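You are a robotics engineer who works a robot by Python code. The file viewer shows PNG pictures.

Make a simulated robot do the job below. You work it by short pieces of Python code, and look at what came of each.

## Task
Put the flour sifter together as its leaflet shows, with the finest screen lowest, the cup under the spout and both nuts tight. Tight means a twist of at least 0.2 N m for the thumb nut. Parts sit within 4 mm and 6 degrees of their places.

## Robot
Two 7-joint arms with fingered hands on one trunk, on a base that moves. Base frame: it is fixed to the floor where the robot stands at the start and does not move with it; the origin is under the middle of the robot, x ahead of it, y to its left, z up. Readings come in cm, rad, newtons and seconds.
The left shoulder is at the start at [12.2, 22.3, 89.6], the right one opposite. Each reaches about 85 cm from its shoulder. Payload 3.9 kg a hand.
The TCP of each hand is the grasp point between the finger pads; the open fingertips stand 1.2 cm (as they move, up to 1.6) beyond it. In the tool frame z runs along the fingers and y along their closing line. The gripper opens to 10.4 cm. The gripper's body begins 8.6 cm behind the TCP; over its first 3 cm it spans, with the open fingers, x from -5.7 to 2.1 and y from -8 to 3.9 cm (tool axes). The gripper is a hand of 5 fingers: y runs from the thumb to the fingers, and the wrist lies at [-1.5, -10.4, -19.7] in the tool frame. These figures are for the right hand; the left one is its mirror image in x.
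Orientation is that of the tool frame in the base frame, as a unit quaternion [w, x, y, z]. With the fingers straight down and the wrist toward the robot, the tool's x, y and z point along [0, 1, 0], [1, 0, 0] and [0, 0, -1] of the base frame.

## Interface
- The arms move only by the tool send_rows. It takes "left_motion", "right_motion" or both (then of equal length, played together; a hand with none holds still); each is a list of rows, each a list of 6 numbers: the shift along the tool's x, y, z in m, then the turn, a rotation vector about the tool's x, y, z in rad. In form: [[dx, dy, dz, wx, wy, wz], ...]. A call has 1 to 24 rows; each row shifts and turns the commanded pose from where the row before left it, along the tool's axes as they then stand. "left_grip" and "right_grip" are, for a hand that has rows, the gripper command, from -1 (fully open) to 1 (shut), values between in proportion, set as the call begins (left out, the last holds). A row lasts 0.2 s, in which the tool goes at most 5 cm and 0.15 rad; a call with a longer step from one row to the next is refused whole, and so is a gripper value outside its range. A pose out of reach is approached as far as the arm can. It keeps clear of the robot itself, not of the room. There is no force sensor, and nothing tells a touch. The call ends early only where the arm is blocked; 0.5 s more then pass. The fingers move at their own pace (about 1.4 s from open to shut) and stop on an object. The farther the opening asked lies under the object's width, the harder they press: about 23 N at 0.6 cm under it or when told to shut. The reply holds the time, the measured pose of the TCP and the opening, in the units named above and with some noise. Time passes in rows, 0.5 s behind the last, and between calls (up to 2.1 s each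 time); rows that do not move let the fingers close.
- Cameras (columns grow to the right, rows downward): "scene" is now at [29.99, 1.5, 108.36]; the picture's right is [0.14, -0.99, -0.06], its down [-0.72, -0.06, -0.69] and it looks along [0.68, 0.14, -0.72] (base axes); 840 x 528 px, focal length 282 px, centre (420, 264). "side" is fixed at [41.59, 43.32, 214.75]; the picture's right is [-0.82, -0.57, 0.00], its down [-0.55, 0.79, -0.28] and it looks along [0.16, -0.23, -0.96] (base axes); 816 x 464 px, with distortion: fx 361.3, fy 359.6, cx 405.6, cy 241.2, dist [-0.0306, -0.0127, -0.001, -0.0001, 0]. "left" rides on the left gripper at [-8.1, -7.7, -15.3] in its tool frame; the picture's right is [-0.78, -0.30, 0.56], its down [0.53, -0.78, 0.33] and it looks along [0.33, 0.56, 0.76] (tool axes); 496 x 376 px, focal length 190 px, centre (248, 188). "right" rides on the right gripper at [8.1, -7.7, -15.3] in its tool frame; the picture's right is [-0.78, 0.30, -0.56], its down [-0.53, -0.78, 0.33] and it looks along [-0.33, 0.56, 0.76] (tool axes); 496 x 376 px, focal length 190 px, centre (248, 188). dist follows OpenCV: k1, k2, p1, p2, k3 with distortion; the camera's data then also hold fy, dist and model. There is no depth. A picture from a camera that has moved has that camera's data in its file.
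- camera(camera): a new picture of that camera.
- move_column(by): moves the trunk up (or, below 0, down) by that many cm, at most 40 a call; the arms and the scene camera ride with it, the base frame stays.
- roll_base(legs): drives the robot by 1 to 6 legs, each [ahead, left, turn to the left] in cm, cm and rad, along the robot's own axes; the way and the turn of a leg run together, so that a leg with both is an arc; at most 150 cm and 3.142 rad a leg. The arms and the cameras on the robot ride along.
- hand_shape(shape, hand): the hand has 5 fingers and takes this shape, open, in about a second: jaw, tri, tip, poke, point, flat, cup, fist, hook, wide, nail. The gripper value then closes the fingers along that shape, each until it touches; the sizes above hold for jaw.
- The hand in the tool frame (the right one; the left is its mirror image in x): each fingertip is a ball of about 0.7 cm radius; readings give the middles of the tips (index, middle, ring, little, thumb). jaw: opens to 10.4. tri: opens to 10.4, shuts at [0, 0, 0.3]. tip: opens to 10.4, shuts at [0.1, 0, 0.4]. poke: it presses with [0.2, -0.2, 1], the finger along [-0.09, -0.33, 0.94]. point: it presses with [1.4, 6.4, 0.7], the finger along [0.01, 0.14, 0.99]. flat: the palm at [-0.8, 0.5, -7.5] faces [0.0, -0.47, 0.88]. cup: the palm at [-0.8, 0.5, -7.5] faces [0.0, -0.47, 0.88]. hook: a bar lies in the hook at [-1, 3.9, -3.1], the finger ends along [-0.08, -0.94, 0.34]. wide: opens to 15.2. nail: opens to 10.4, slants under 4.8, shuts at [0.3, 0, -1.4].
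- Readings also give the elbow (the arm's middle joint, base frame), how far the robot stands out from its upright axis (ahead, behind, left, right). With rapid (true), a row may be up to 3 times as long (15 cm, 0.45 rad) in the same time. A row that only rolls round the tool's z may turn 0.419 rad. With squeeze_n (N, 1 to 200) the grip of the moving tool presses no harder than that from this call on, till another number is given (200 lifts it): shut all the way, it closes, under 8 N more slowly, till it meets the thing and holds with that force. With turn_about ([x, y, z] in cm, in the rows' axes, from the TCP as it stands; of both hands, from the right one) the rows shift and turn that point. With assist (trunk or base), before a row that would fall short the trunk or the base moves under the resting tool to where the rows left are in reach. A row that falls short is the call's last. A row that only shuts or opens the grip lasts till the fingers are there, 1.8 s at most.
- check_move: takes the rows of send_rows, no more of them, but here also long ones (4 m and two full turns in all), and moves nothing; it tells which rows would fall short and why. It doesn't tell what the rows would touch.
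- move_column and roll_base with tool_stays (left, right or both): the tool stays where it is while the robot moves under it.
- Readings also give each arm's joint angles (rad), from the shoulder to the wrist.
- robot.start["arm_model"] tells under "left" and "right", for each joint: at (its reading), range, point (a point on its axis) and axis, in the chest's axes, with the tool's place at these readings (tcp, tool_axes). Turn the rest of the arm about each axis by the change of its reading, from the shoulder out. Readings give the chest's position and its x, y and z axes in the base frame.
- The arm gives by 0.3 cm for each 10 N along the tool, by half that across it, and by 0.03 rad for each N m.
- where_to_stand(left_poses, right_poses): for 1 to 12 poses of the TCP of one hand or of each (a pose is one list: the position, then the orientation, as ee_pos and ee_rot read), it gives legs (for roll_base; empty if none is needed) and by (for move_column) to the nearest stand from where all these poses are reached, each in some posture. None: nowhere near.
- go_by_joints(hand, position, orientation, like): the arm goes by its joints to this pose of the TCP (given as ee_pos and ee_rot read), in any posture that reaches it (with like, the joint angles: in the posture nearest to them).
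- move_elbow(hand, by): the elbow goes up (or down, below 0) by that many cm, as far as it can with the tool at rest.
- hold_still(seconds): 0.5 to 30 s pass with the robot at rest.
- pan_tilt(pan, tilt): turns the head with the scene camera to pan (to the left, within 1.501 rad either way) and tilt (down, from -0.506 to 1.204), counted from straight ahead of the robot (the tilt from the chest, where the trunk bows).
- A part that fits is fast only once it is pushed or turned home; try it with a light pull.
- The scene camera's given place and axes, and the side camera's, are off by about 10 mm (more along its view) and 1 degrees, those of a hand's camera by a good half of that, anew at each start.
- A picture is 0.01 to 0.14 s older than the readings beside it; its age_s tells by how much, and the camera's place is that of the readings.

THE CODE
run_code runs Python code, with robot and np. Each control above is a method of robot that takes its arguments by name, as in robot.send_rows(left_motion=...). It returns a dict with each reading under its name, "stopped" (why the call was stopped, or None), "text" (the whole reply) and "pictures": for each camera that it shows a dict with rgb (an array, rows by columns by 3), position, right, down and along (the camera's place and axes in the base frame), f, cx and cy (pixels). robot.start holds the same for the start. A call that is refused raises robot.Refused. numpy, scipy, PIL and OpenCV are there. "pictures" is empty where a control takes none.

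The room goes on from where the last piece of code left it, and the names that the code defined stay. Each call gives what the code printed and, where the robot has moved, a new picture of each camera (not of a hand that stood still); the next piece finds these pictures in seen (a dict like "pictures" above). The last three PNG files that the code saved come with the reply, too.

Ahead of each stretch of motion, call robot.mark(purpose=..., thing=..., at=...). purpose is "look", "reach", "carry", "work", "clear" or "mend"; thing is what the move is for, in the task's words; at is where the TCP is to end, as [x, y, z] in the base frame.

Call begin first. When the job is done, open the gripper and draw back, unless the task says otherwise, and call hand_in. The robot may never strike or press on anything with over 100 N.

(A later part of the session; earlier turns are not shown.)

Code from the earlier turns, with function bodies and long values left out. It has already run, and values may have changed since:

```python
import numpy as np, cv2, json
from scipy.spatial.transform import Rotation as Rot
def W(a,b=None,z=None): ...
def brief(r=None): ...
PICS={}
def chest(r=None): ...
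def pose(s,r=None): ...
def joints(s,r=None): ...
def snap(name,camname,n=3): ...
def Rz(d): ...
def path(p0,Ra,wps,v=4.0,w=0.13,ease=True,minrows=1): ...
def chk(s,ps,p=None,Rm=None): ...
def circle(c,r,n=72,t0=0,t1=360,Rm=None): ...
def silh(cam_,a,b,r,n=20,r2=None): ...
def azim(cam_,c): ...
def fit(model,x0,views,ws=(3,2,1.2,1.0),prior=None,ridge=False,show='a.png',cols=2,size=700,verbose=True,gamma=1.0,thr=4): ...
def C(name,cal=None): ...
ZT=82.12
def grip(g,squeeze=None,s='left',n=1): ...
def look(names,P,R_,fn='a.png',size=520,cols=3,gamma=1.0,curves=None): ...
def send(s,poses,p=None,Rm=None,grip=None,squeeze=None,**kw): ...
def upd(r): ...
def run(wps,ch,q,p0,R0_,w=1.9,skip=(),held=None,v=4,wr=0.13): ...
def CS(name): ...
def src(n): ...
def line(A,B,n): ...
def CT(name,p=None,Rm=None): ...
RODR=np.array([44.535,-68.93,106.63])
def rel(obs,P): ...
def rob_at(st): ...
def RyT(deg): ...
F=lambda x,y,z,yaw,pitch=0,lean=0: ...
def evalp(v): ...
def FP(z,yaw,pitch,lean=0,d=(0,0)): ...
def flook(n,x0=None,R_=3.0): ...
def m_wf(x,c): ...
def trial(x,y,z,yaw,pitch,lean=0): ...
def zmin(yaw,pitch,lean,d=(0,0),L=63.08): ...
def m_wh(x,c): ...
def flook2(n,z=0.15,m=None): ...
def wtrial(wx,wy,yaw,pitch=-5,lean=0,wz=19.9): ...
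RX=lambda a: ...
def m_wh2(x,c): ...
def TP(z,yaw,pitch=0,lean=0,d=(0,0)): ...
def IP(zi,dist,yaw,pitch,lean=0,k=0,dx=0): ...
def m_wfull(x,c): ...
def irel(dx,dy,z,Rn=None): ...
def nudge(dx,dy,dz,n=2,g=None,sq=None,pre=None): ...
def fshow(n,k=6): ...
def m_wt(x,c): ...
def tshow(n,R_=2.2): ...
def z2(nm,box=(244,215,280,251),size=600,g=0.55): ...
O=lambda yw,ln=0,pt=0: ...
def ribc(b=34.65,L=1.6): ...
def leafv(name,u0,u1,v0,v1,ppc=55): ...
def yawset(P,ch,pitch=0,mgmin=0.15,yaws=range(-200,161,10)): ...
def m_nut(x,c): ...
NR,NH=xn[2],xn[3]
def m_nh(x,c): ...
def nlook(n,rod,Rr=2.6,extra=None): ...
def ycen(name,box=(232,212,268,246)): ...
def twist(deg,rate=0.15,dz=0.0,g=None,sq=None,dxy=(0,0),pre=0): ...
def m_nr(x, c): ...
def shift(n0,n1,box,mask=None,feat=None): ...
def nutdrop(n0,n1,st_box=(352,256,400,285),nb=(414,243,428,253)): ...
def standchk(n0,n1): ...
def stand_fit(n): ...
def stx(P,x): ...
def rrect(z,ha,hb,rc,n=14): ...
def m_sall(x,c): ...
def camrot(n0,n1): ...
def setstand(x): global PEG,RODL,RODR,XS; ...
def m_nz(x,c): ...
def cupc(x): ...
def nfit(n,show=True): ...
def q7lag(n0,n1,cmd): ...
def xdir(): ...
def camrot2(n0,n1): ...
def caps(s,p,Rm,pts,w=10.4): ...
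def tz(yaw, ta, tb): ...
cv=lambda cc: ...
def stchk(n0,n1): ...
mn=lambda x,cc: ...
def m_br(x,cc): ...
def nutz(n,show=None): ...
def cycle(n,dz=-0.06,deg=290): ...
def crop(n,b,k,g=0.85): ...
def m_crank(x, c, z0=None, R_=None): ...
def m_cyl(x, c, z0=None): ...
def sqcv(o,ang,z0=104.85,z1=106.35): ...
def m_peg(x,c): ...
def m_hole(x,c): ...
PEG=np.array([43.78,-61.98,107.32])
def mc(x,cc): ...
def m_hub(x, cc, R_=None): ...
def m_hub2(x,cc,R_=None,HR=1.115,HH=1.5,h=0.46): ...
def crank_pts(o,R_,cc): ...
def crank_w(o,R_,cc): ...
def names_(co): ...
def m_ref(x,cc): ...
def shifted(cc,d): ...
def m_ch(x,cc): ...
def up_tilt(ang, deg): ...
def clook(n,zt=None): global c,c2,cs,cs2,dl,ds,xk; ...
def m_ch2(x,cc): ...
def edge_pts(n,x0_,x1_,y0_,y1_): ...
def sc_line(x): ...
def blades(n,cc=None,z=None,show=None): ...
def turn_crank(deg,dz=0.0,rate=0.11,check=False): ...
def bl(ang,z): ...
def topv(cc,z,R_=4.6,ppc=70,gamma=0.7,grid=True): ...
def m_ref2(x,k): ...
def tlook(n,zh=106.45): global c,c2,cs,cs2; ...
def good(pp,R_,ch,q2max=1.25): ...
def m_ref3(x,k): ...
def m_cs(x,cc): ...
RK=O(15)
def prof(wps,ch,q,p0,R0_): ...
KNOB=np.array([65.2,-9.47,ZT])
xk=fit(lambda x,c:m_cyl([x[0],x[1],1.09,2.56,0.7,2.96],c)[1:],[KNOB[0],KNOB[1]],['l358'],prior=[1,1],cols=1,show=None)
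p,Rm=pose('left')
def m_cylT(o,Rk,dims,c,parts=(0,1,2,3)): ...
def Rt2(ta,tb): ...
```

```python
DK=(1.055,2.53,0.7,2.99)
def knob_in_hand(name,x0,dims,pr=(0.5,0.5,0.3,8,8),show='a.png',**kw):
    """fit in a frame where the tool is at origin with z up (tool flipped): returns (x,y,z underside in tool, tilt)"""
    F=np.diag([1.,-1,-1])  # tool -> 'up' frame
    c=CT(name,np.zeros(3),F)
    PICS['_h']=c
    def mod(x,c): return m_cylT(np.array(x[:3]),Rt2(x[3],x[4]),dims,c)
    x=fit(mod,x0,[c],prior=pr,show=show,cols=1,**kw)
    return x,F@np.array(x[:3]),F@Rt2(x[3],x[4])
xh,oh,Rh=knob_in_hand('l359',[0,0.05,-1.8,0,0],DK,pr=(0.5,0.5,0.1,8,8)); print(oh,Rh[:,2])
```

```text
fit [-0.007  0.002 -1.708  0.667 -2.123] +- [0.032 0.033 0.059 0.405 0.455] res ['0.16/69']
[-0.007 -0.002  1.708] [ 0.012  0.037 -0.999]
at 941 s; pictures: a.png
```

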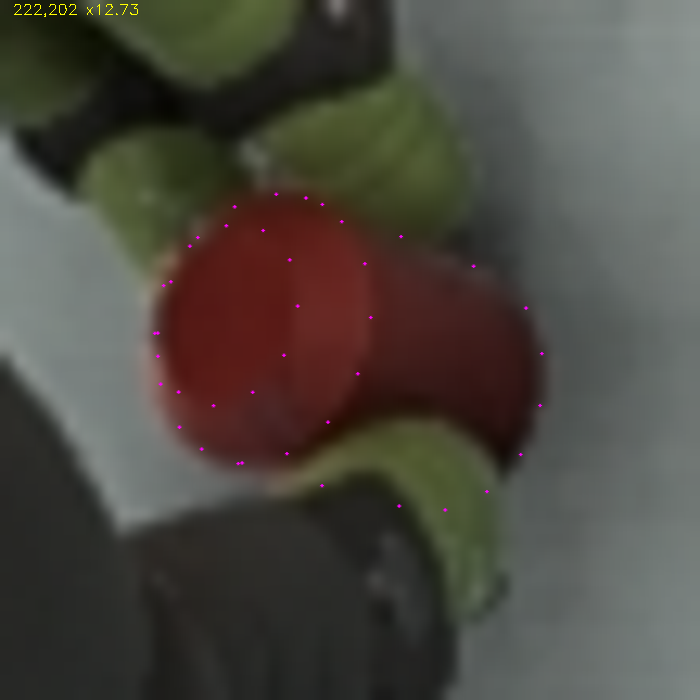

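```python
print(C('s357')['position'])
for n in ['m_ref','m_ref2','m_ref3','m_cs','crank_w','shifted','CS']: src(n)
p,Rm=pose('left'); q=joints('left'); ch=chest()
RP=O(15); hov=np.array([43.35,-66.07,107.0+1.3+1.75])
w2=[(p+[0,-0.4,9],RK),((63,-20,102),RK),((54,-45,109),RP),(hov+[1.5,3,2.0],RP),(hov,RP)]
print(run(w2,ch,q,p,Rm,w=1.5,skip=('knob',),held=(np.array([0,0,-1.2]),np.array([0,0,1.0]),1.1))[2])
ps=path(p,Rm,w2); print(chk('left',ps))
```

```text
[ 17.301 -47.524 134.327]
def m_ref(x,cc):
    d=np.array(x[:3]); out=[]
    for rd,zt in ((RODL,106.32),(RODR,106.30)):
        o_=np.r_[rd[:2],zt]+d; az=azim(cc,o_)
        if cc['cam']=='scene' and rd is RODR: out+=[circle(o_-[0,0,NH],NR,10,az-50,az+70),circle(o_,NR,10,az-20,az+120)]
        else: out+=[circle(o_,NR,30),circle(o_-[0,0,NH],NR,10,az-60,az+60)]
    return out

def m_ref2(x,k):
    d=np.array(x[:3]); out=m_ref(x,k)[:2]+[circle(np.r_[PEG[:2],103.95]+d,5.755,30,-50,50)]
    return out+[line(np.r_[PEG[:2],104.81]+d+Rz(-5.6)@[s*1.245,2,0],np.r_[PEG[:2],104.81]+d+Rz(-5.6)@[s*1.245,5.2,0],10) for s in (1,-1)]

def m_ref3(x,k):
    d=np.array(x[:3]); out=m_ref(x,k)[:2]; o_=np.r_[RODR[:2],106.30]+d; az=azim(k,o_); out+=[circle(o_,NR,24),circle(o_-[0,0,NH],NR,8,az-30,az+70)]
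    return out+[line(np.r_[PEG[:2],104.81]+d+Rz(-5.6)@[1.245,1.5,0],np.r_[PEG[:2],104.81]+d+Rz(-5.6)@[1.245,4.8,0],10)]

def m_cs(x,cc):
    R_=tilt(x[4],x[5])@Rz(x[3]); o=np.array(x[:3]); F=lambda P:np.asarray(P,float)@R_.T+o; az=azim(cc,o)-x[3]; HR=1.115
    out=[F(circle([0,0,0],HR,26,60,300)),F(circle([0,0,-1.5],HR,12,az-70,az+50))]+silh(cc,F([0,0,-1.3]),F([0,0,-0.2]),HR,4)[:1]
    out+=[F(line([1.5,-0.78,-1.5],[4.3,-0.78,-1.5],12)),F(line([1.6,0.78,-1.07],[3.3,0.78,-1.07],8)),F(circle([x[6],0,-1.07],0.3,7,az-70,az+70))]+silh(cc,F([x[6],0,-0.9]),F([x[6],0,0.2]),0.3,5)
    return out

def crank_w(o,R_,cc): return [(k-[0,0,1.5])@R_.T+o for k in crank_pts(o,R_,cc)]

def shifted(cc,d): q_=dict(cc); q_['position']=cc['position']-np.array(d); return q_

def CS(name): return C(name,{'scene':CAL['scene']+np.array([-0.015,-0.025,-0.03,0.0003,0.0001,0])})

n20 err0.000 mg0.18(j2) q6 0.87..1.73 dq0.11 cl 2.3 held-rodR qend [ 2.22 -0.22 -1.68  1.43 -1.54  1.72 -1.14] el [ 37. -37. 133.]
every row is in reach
at 941 s; pictures: scene, side
```

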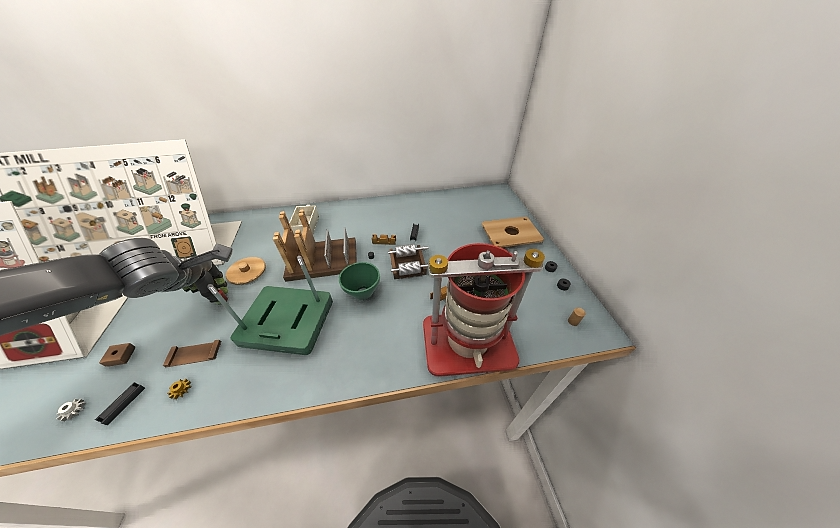

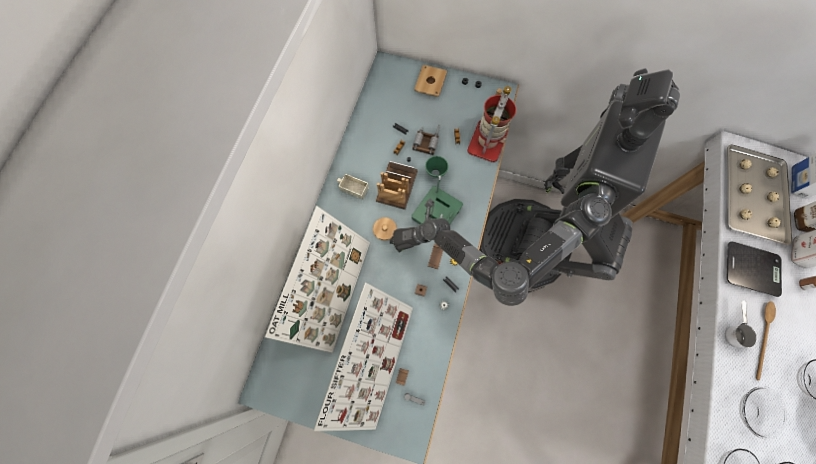

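```python
robot.mark(purpose='carry',thing='red knob',at=W(43.35,-66.07,107.2).tolist())
r=send('left',ps,p,Rm); print(r['stopped']); brief()
snap('l360','left'); snap('s360','scene')
look(['l360','s360'],np.array([43.35,-66.07,107.8]),5,cols=2,size=800,curves=lambda c:[circle([43.35,-66.05,107.0],0.3,10)]+m_ref([0,0,0],c))
```

```text
None
t 946.5 robot a,b [  6.112 -45.64 ] h 0.149 trunk [-27.1, 12.1] out [45.2, 38.5, 28.5, 40.7] head [-0.002, 0.749]
  left T [ 43.483 -65.98  110.17 ] w 1.29 tri q [2.222, -0.197, -1.681, 1.459, -1.539, 1.71, -1.133] elbowT [ 36.95  -36.882 132.76 ]
  right T [ -2.923 -73.924  34.5  ] w 10.37 jaw q [-0.23, 0.375, -0.649, 0.747, 0.436, -0.476, 0.579] elbowT [ -4.258 -77.716  85.28 ]
at 946 s; pictures: scene, left, side, a.png
```

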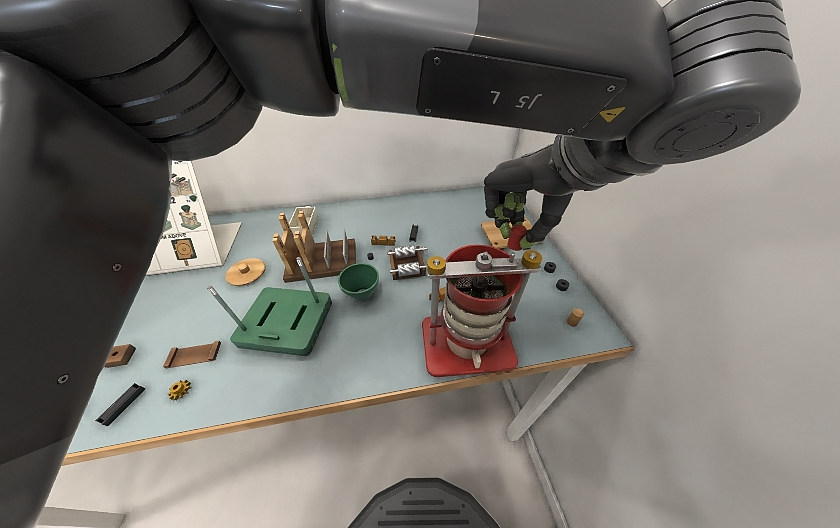

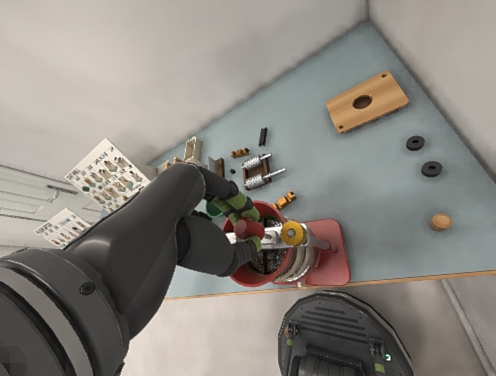

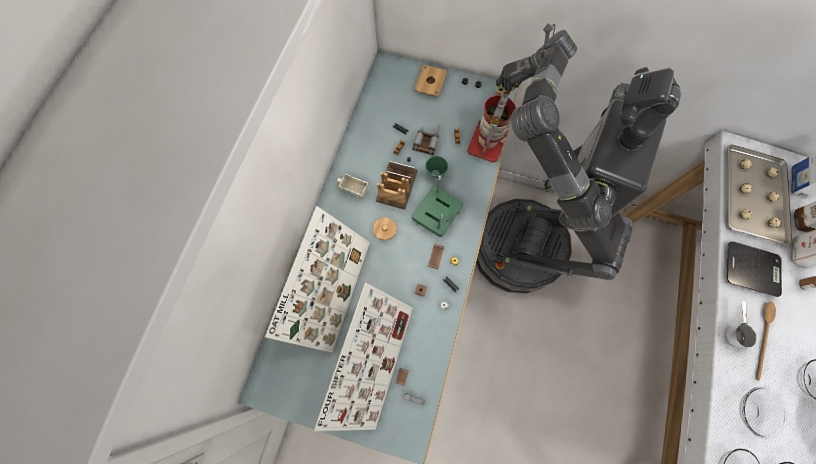

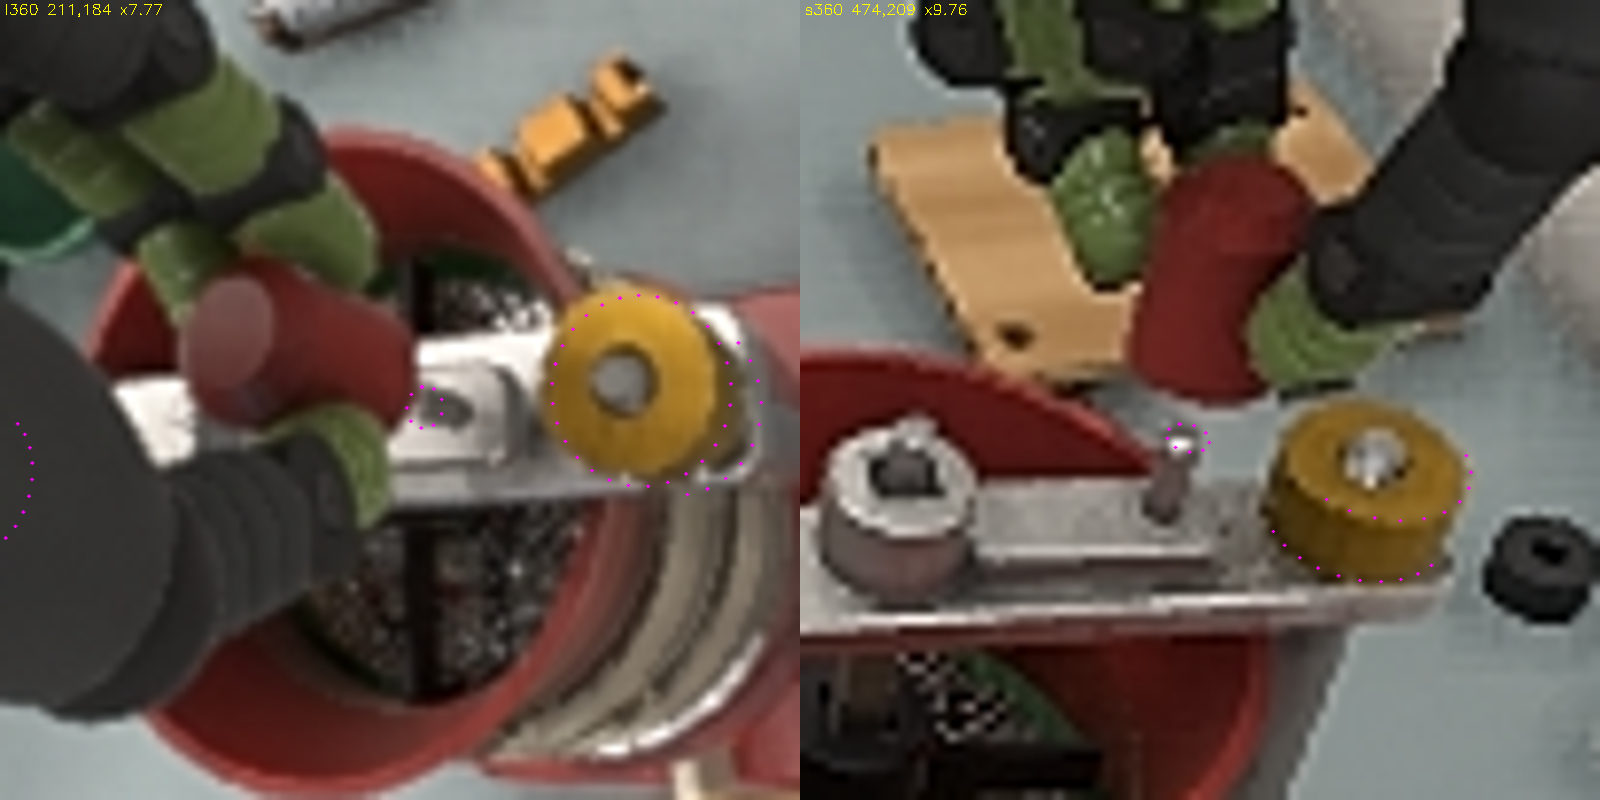

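```python
cl=C('l360'); cs=CS('s360')
def m_nutR(x,k):
    d=np.array(x[:3]); o_=np.r_[RODR[:2],106.30]+d; az=azim(k,o_)
    out=[circle(o_,NR,28),circle(o_-[0,0,NH],NR,8,az-50,az+50)]
    return out+[line(np.r_[PEG[:2],104.81]+d+Rz(-5.6)@[s*1.245,-2.8,0],np.r_[PEG[:2],104.81]+d+Rz(-5.6)@[s*1.245,-5.2,0],10) for s in (1,-1)]
dl=fit(m_nutR,[0.1,0.15,0],[cl],prior=[.5,.5,.3],show='a.png',cols=1)
ds=fit(m_ref,[0,0,0],[cs],prior=[.5,.5,.3],show='b.png',cols=1)
xh,oh,Rh=knob_in_hand('l360',xh,DK,pr=(0.5,0.5,0.1,8,8),show='c.png'); print(oh,Rh[:,2])
```

```text
fit [0.139 0.168 0.065] +- [0.024 0.036 0.106] res ['0.30/55']
fit [ 0.05   0.027 -0.056] +- [0.046 0.023 0.049] res ['0.12/58']
fit [-0.056  0.06  -1.646 -0.474 -1.71 ] +- [0.035 0.032 0.065 0.438 0.413] res ['0.22/67']
[-0.056 -0.06   1.646] [-0.008  0.03  -1.   ]
at 946 s; pictures: a.png, b.png, c.png
```

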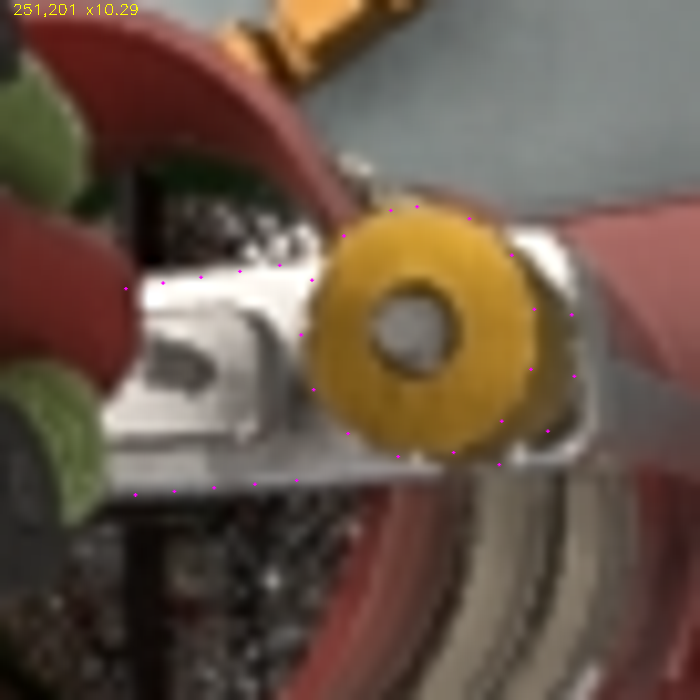

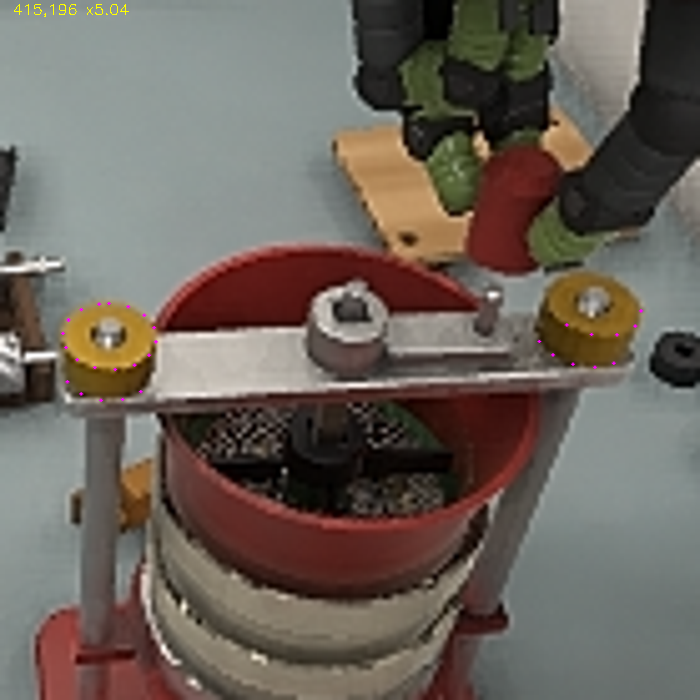

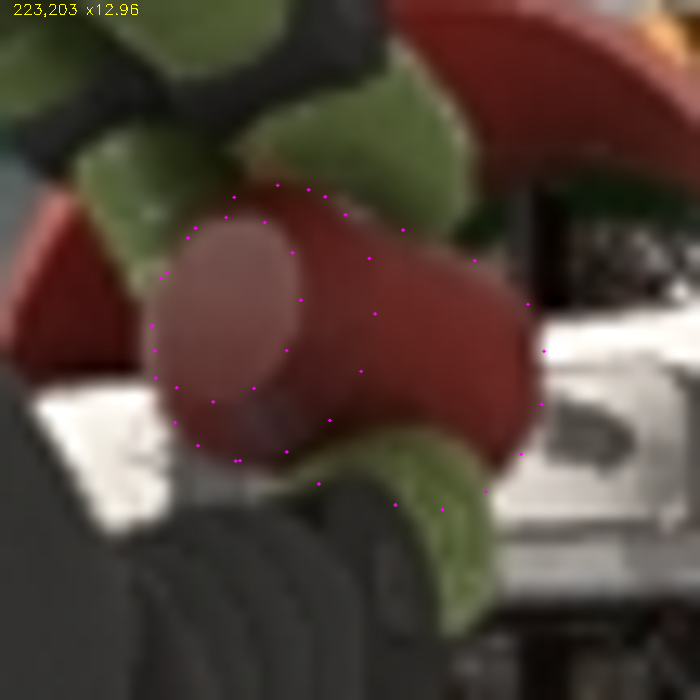

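```python
cl2=shifted(cl,dl); cs2=shifted(cs,ds)
def m_pin(x,k):
    o=np.array([x[0],x[1],105.45+x[3]]); az=azim(k,o)
    return [circle(o,0.3,8,az-80,az+80)]+silh(k,o+[0,0,0.15],o+[0,0,1.2],0.3,6)+([circle([x[0],x[1],x[2]],0.27,7,az+110,az+250)] if k['cam']=='scene' else [])
xp=fit(m_pin,[43.35,-66.05,107.0,0],[cl2,cs2],prior=[.4,.4,.2,.1],show='a.png',ws=(2,1.5,1.0,1.0))
def m_kw(x,k,dims=None):
    cur=m_cylT(np.array(x[:3]),Rt2(x[3],x[4]),dims or DK,k); return cur
p,Rm=pose('left'); o0=p+Rm@oh-dl; print(o0)
xk2=fit(m_kw,[*o0,0,0],[cl2,cs2],prior=[.5,.5,.5,6,6],show='b.png')
print('knob-pin',xk2[:3]-xp[:3]); print('from hand only',o0-xp[:3], Rm@Rh[:,2])
```

```text
fit [ 43.365 -66.019 106.812   0.139] +- [0.011 0.011 0.028 0.025] res ['0.15/20', '0.11/27']
[ 43.298 -66.219 108.459]
fit [ 43.44  -66.007 108.558   2.183  -0.585] +- [0.017 0.015 0.01  0.373 0.368] res ['0.25/68', '0.23/64']
knob-pin [0.075 0.012 1.746]
from hand only [-0.067 -0.201  1.648] [0.032 0.001 0.999]
at 946 s; pictures: a.png, b.png
```

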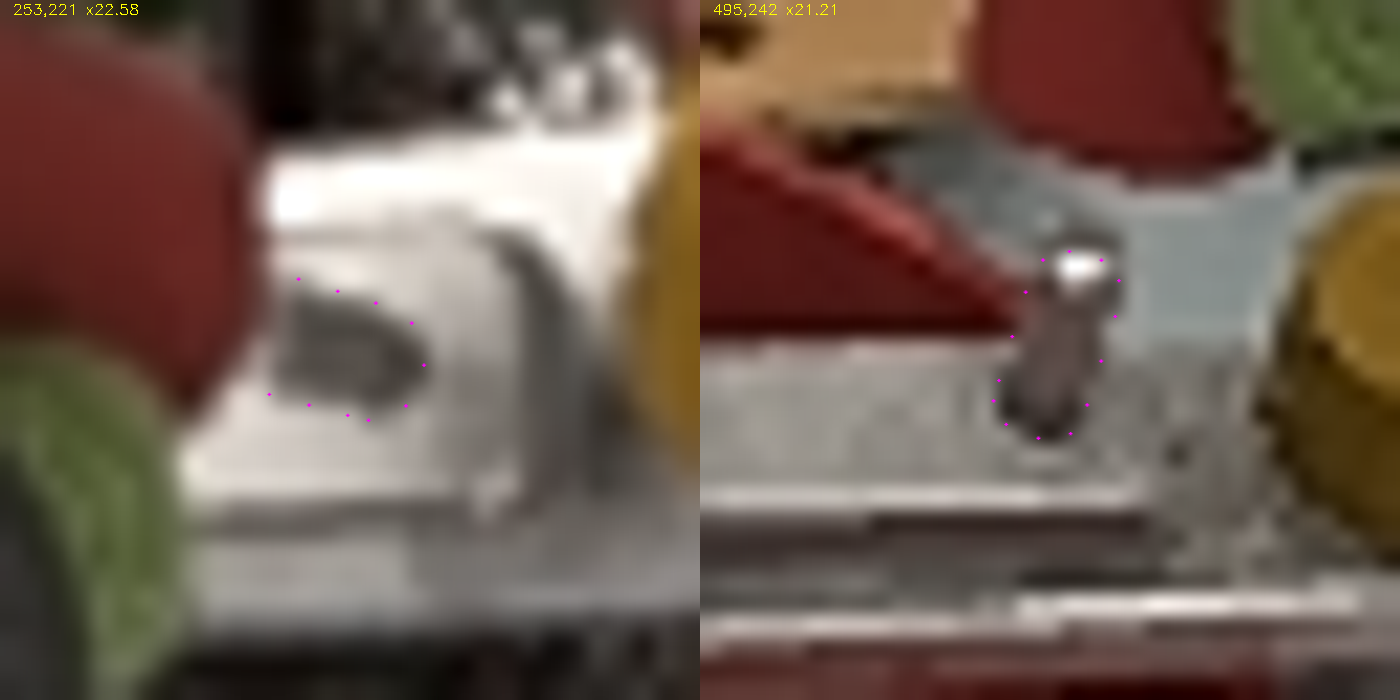

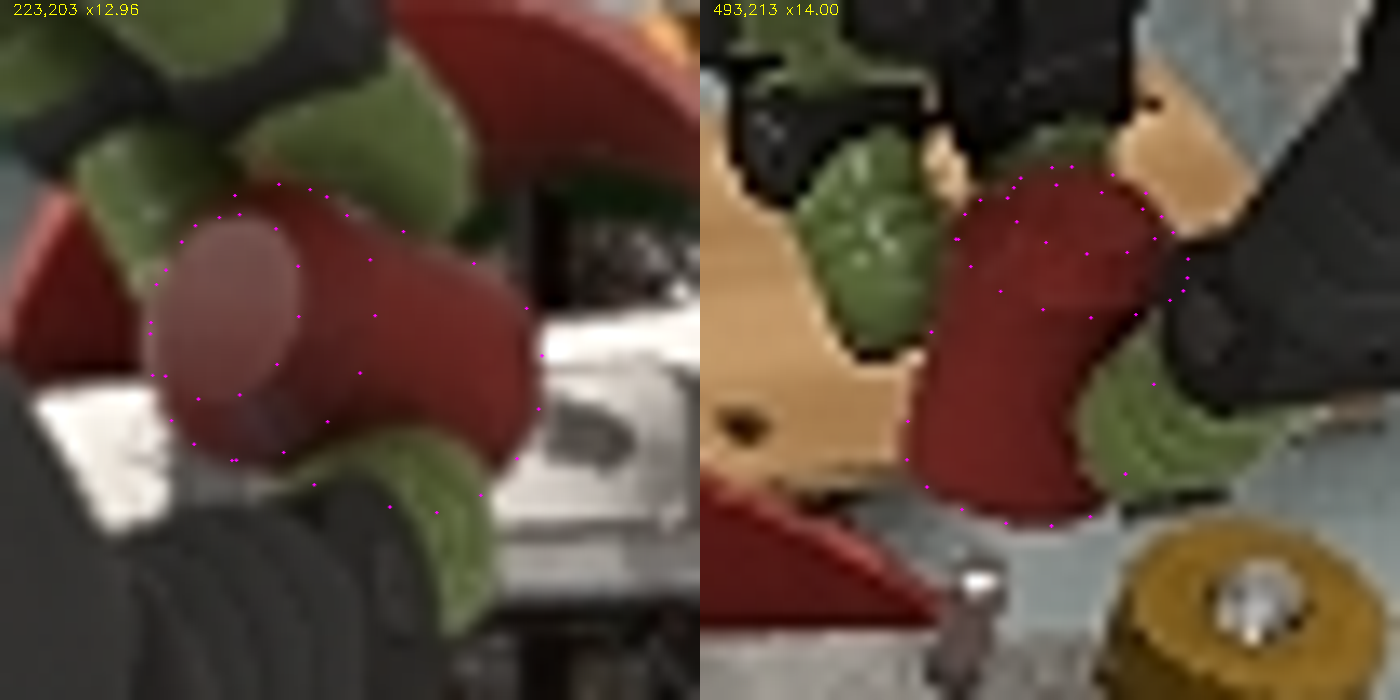

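```python
def nudge(d,drot=None,about=None,v=0.5,hold=0,grip=None,squeeze=None):
    p,Rm=pose('left'); R1=Rm if drot is None else drot@Rm
    p1=p+np.array(d,float)
    if drot is not None and about is not None: p1=p1+(Rm@about-R1@about)
    ps=path(p,Rm,[(p1,R1)],v=v)+[(p1,R1)]*hold
    r=send('left',ps,p,Rm,grip=grip,squeeze=squeeze); print(r['stopped'],'moved',pose('left')[0]-p,'w',r['left_width']); return r
r=nudge([-0.03,0.0,-1.2],drot=Rt2(-1.8,0.3),about=np.array([0,0,1.7]),v=0.6)
def meas(n,xk0,dims=None,pin=None,show=True):
    snap('l%d'%n,'left'); snap('s%d'%n,'scene'); cl=C('l%d'%n); cs=CS('s%d'%n)
    dl=fit(m_nutR,[0.1,0.1,0.0],[cl],prior=[.5,.5,.1],show=None); ds=fit(m_ref,[0,0,0],[cs],prior=[.5,.5,.1],show=None)
    cl2=shifted(cl,dl); cs2=shifted(cs,ds)
    x=fit(lambda x,k:m_kw(x,k,dims),xk0,[cl2,cs2],prior=[.5,.5,.5,6,6],show='b.png' if show else None)
    return x,cl2,cs2
xk3,cl2,cs2=meas(361,[43.37,-66.02,107.35,0,0])
print(xk3[:2]-xp[:2])
look([cl2,cs2],np.array([43.35,-66.07,107.3]),3.5,cols=2,size=800,curves=lambda c:m_pin(xp,c))
```

```text
None moved [-0.199  0.13  -1.   ] w 1.31
fit [-0.063  0.149  0.03 ] +- [0.022 0.027 0.073] res ['0.30/53']
fit [ 0.035  0.049 -0.049] +- [0.041 0.021 0.043] res ['0.13/59']
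fit [ 43.222 -65.967 107.485   0.067   0.895] +- [0.017 0.016 0.01  0.379 0.351] res ['0.13/66', '0.21/68']
[-0.143  0.052]
at 948 s; pictures: scene, left, side, b.png, a.png
```

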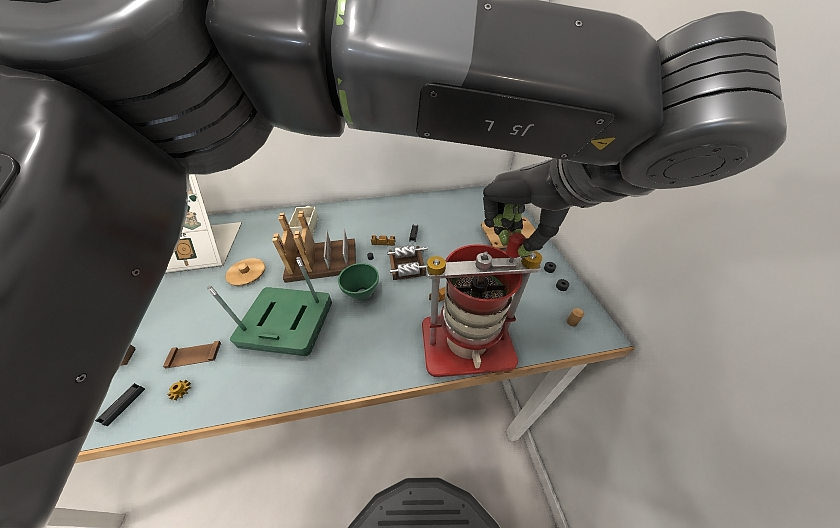

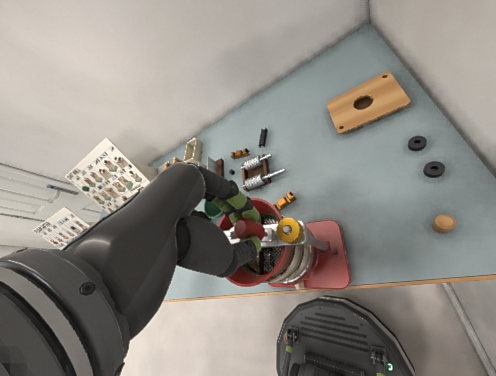

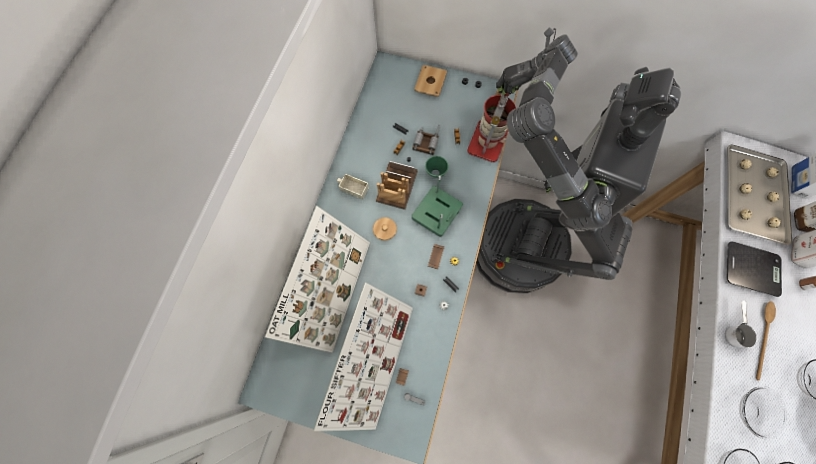

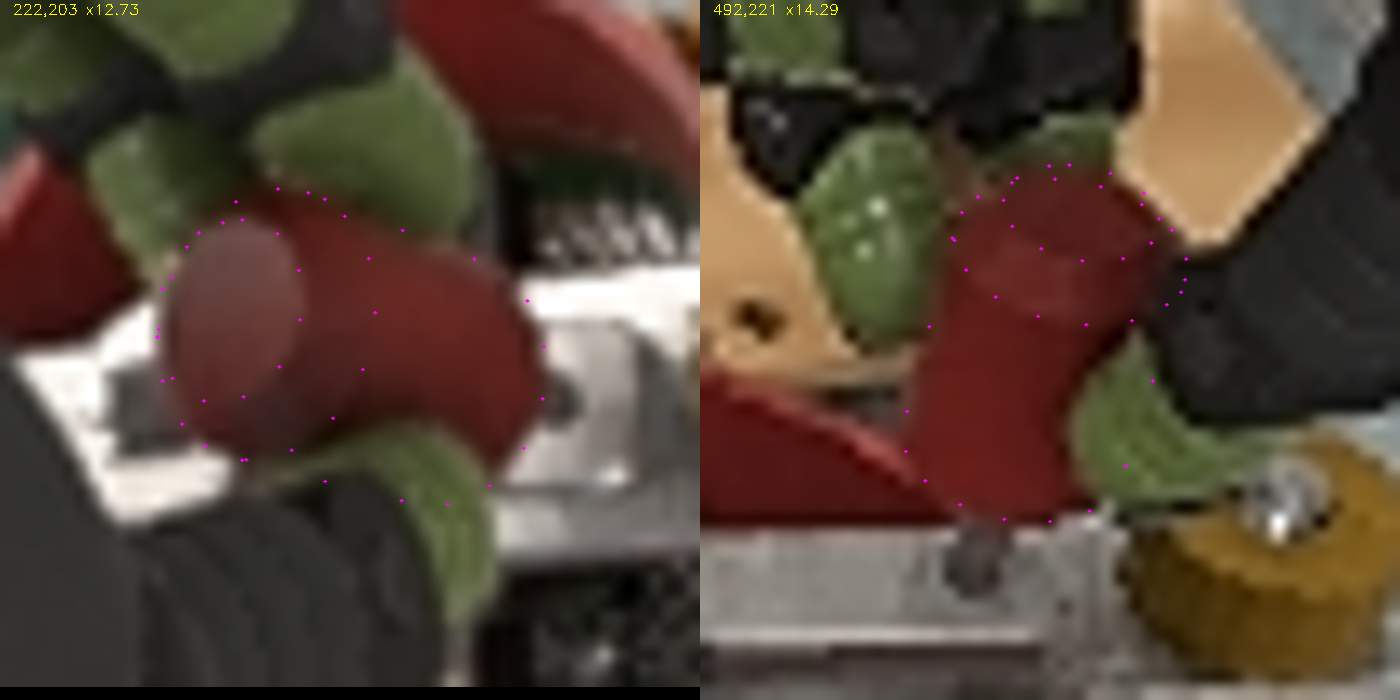

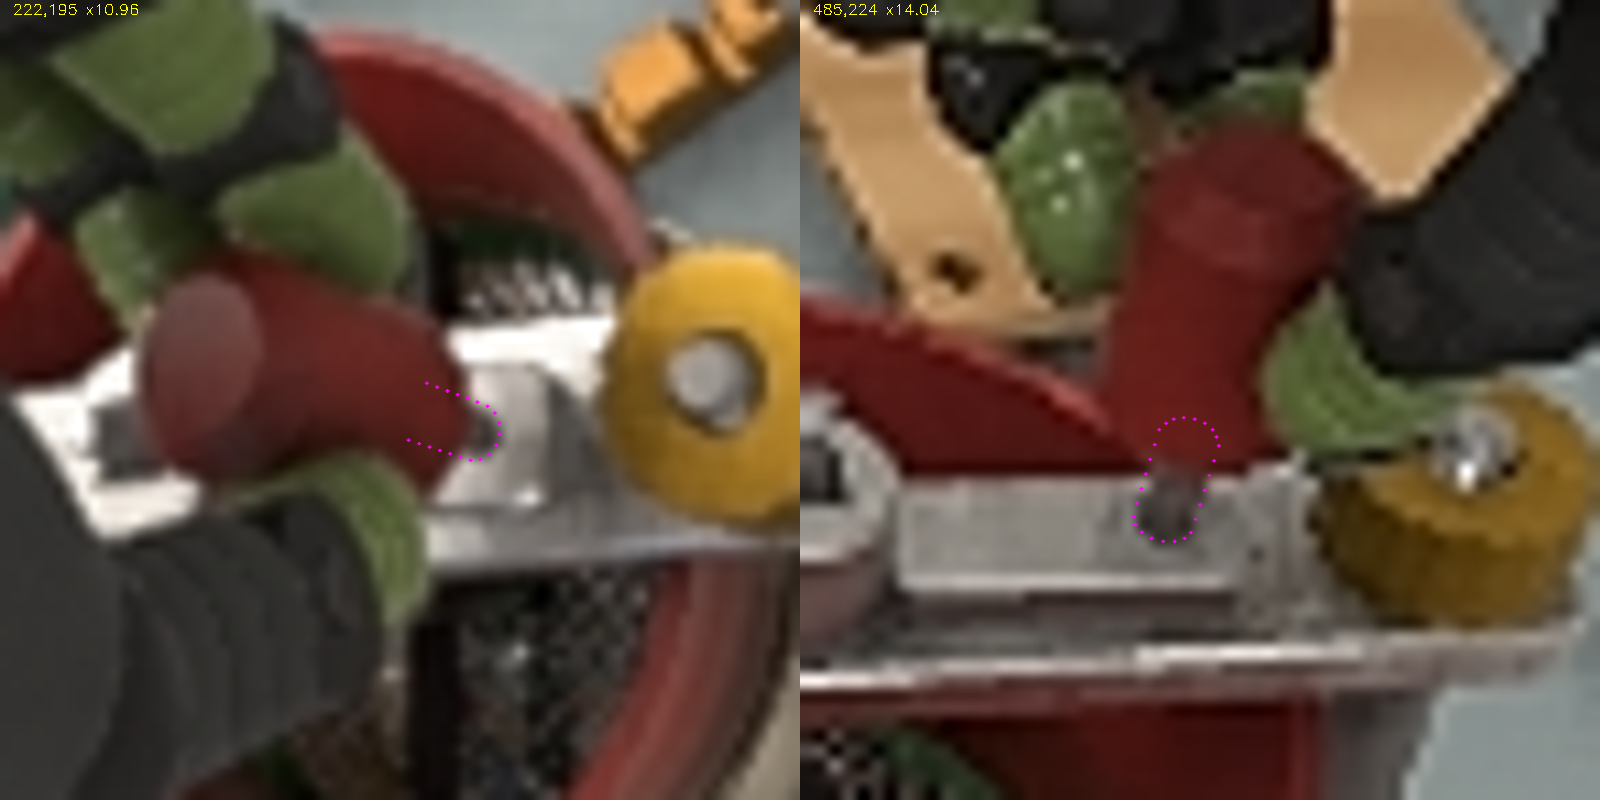

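```python
p,Rm=pose('left'); ps=[(p+[0.10,-0.05,-0.15],Rm),(p+[0.12,-0.05,-0.35],Rm),(p+[0.12,-0.05,-0.55],Rm),(p+[0.12,-0.05,-0.75],Rm),(p+[0.12,-0.05,-0.9],Rm)]
r=send('left',ps,p,Rm); print(r['stopped'],pose('left')[0]-p,r['left_width'])
xk4,cl2,cs2=meas(362,[43.35,-66.02,106.6,0,0])
print(xk4[:2]-xp[:2]); xh2,oh2,Rh2=knob_in_hand('l362',xh,DK,pr=(0.5,0.5,0.1,8,8),show=None)
look([cl2,cs2],np.array([43.35,-66.07,107.0]),3.5,cols=2,size=800,curves=lambda c:m_pin(xp,c))
```

```text
None [ 0.104 -0.098 -1.01 ] 1.3
fit [0.193 0.033 0.031] +- [0.02  0.027 0.067] res ['0.23/49']
fit [ 0.044  0.04  -0.049] +- [0.042 0.022 0.043] res ['0.11/59']
fit [ 43.312 -66.03  106.555   0.367   0.492] +- [0.018 0.015 0.01  0.385 0.349] res ['0.19/66', '0.18/65']
[-0.053 -0.012]
fit [-0.123  0.192 -1.55  -0.227 -2.318] +- [0.033 0.038 0.063 0.433 0.523] res ['0.19/66']
at 949 s; pictures: scene, left, side, b.png, a.png
```

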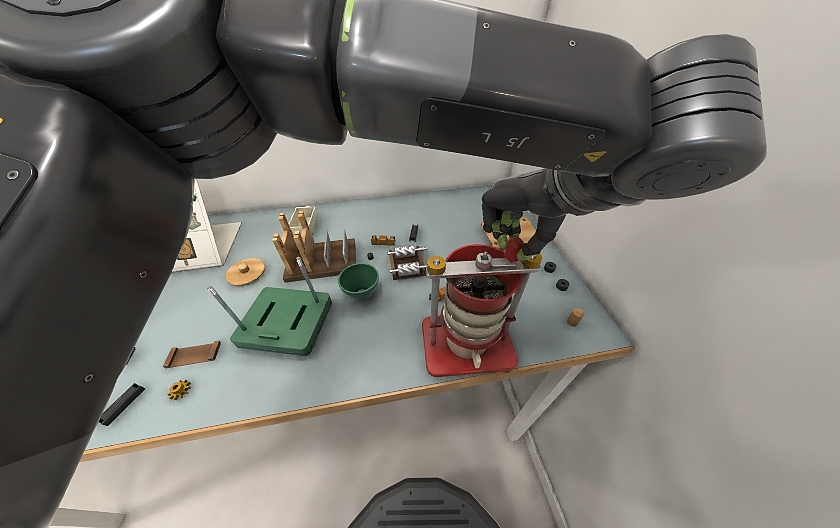

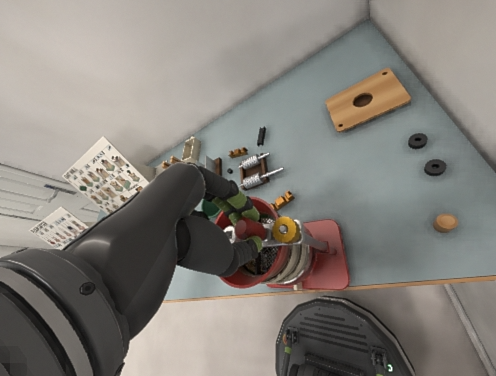

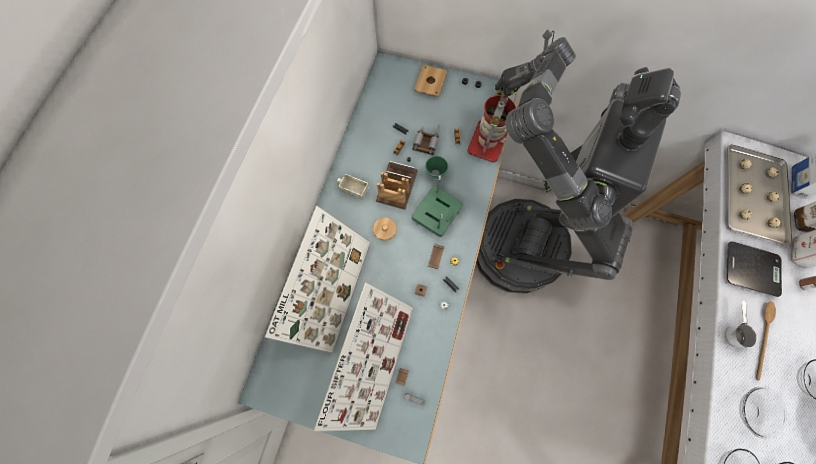

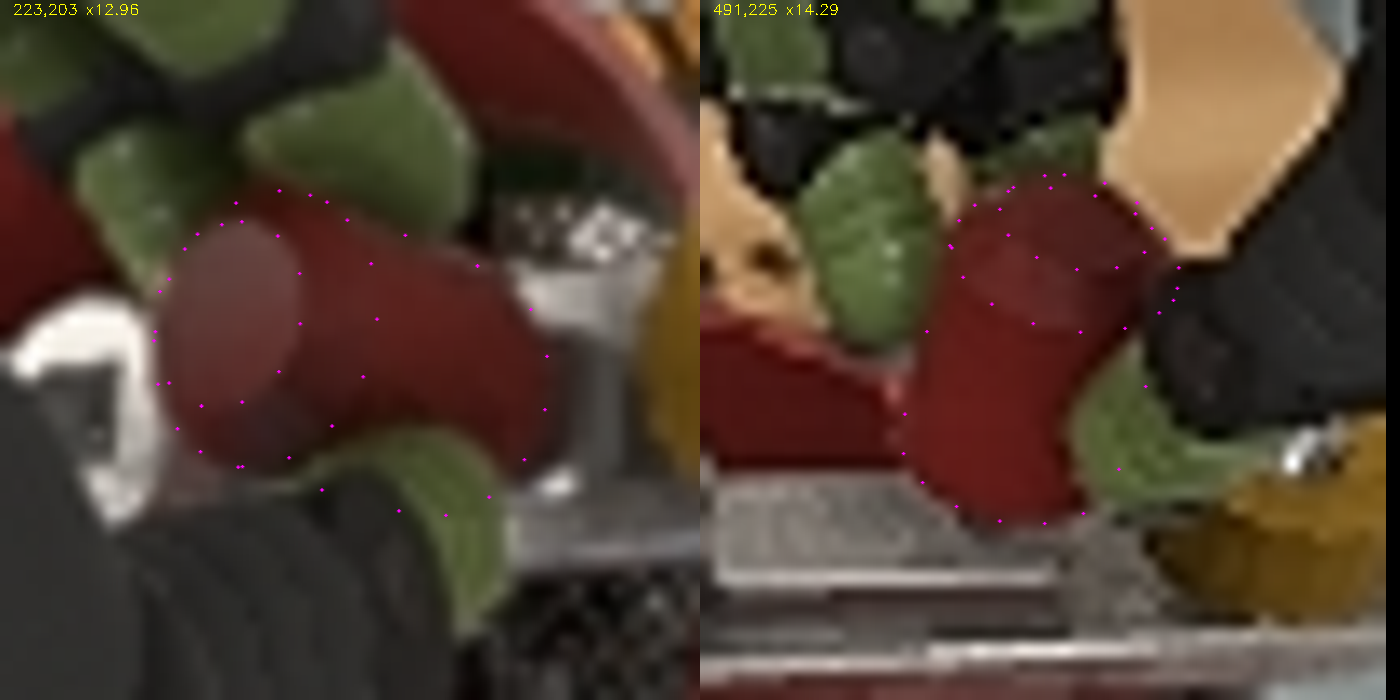

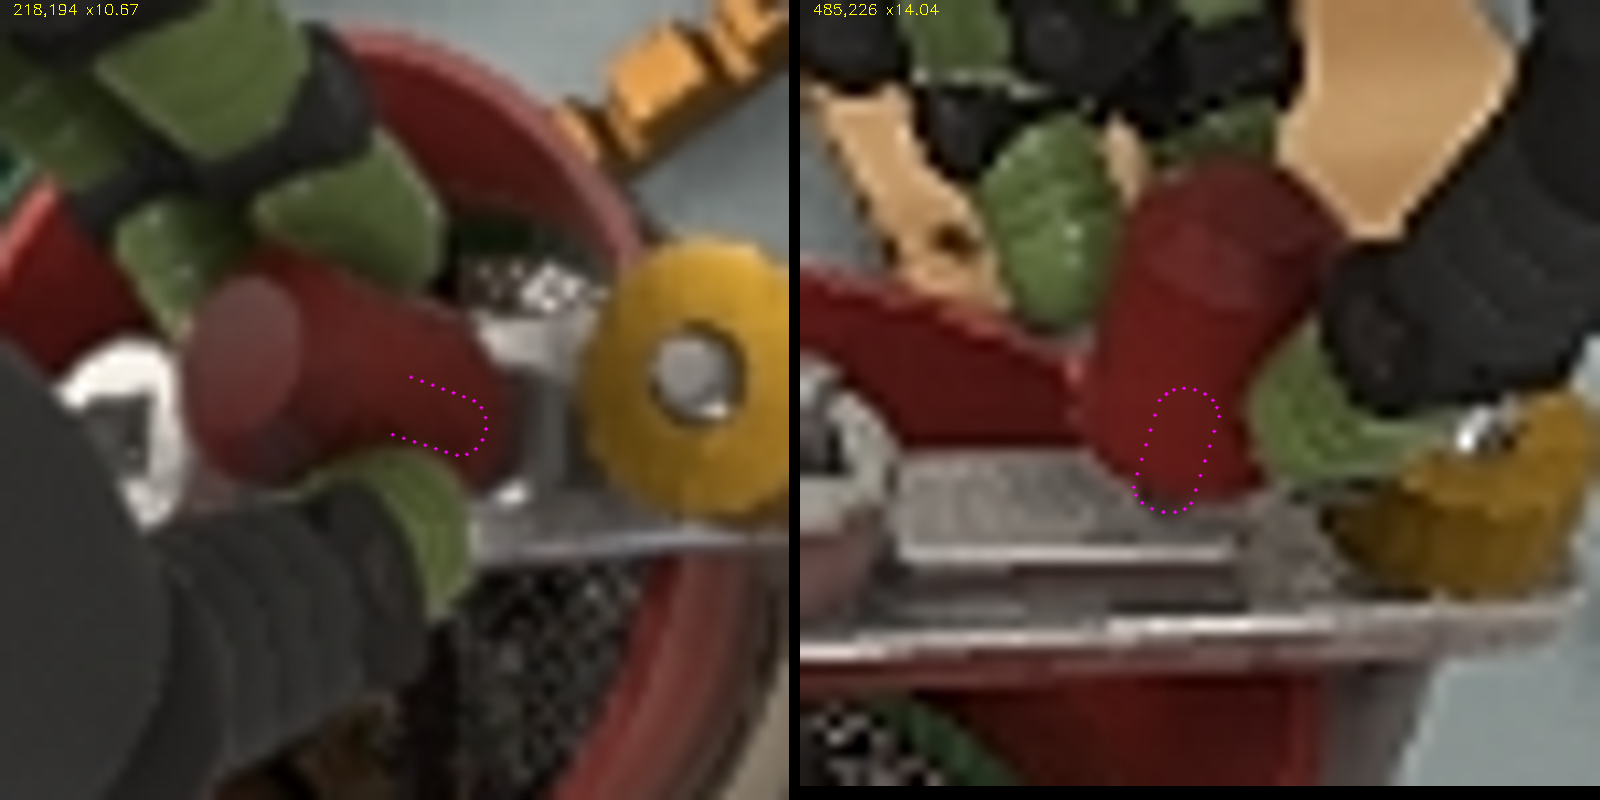

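```python
p,Rm=pose('left'); ps=[(p+[0.02,0,-z],Rm) for z in (0.2,0.45,0.7,0.9,1.05)]
r=send('left',ps,p,Rm); print(r['stopped'],pose('left')[0]-p,r['left_width'])
xk5,cl2,cs2=meas(363,[43.35,-66.02,105.55,0,0])
print(xk5[:2]-xp[:2]); xh2,oh2,Rh2=knob_in_hand('l363',xh,DK,pr=(0.5,0.5,0.1,8,8),show=None)
look([cl2,cs2],np.array([43.35,-65.07,106.5]),4,cols=2,size=800)
```

```text
None [-0.051  0.006 -0.9  ] 1.3
fit [-0.013  0.188 -0.045] +- [0.023 0.028 0.071] res ['0.32/49']
fit [ 0.022  0.05  -0.035] +- [0.043 0.022 0.046] res ['0.14/60']
fit [ 43.302 -66.068 105.541   0.906  -0.095] +- [0.016 0.015 0.01  0.358 0.339] res ['0.18/72', '0.24/72']
[-0.063 -0.049]
fit [-0.067  0.065 -1.694  0.02  -1.66 ] +- [0.039 0.035 0.06  0.484 0.468] res ['0.20/75']
at 950 s; pictures: scene, left, side, b.png, a.png
```

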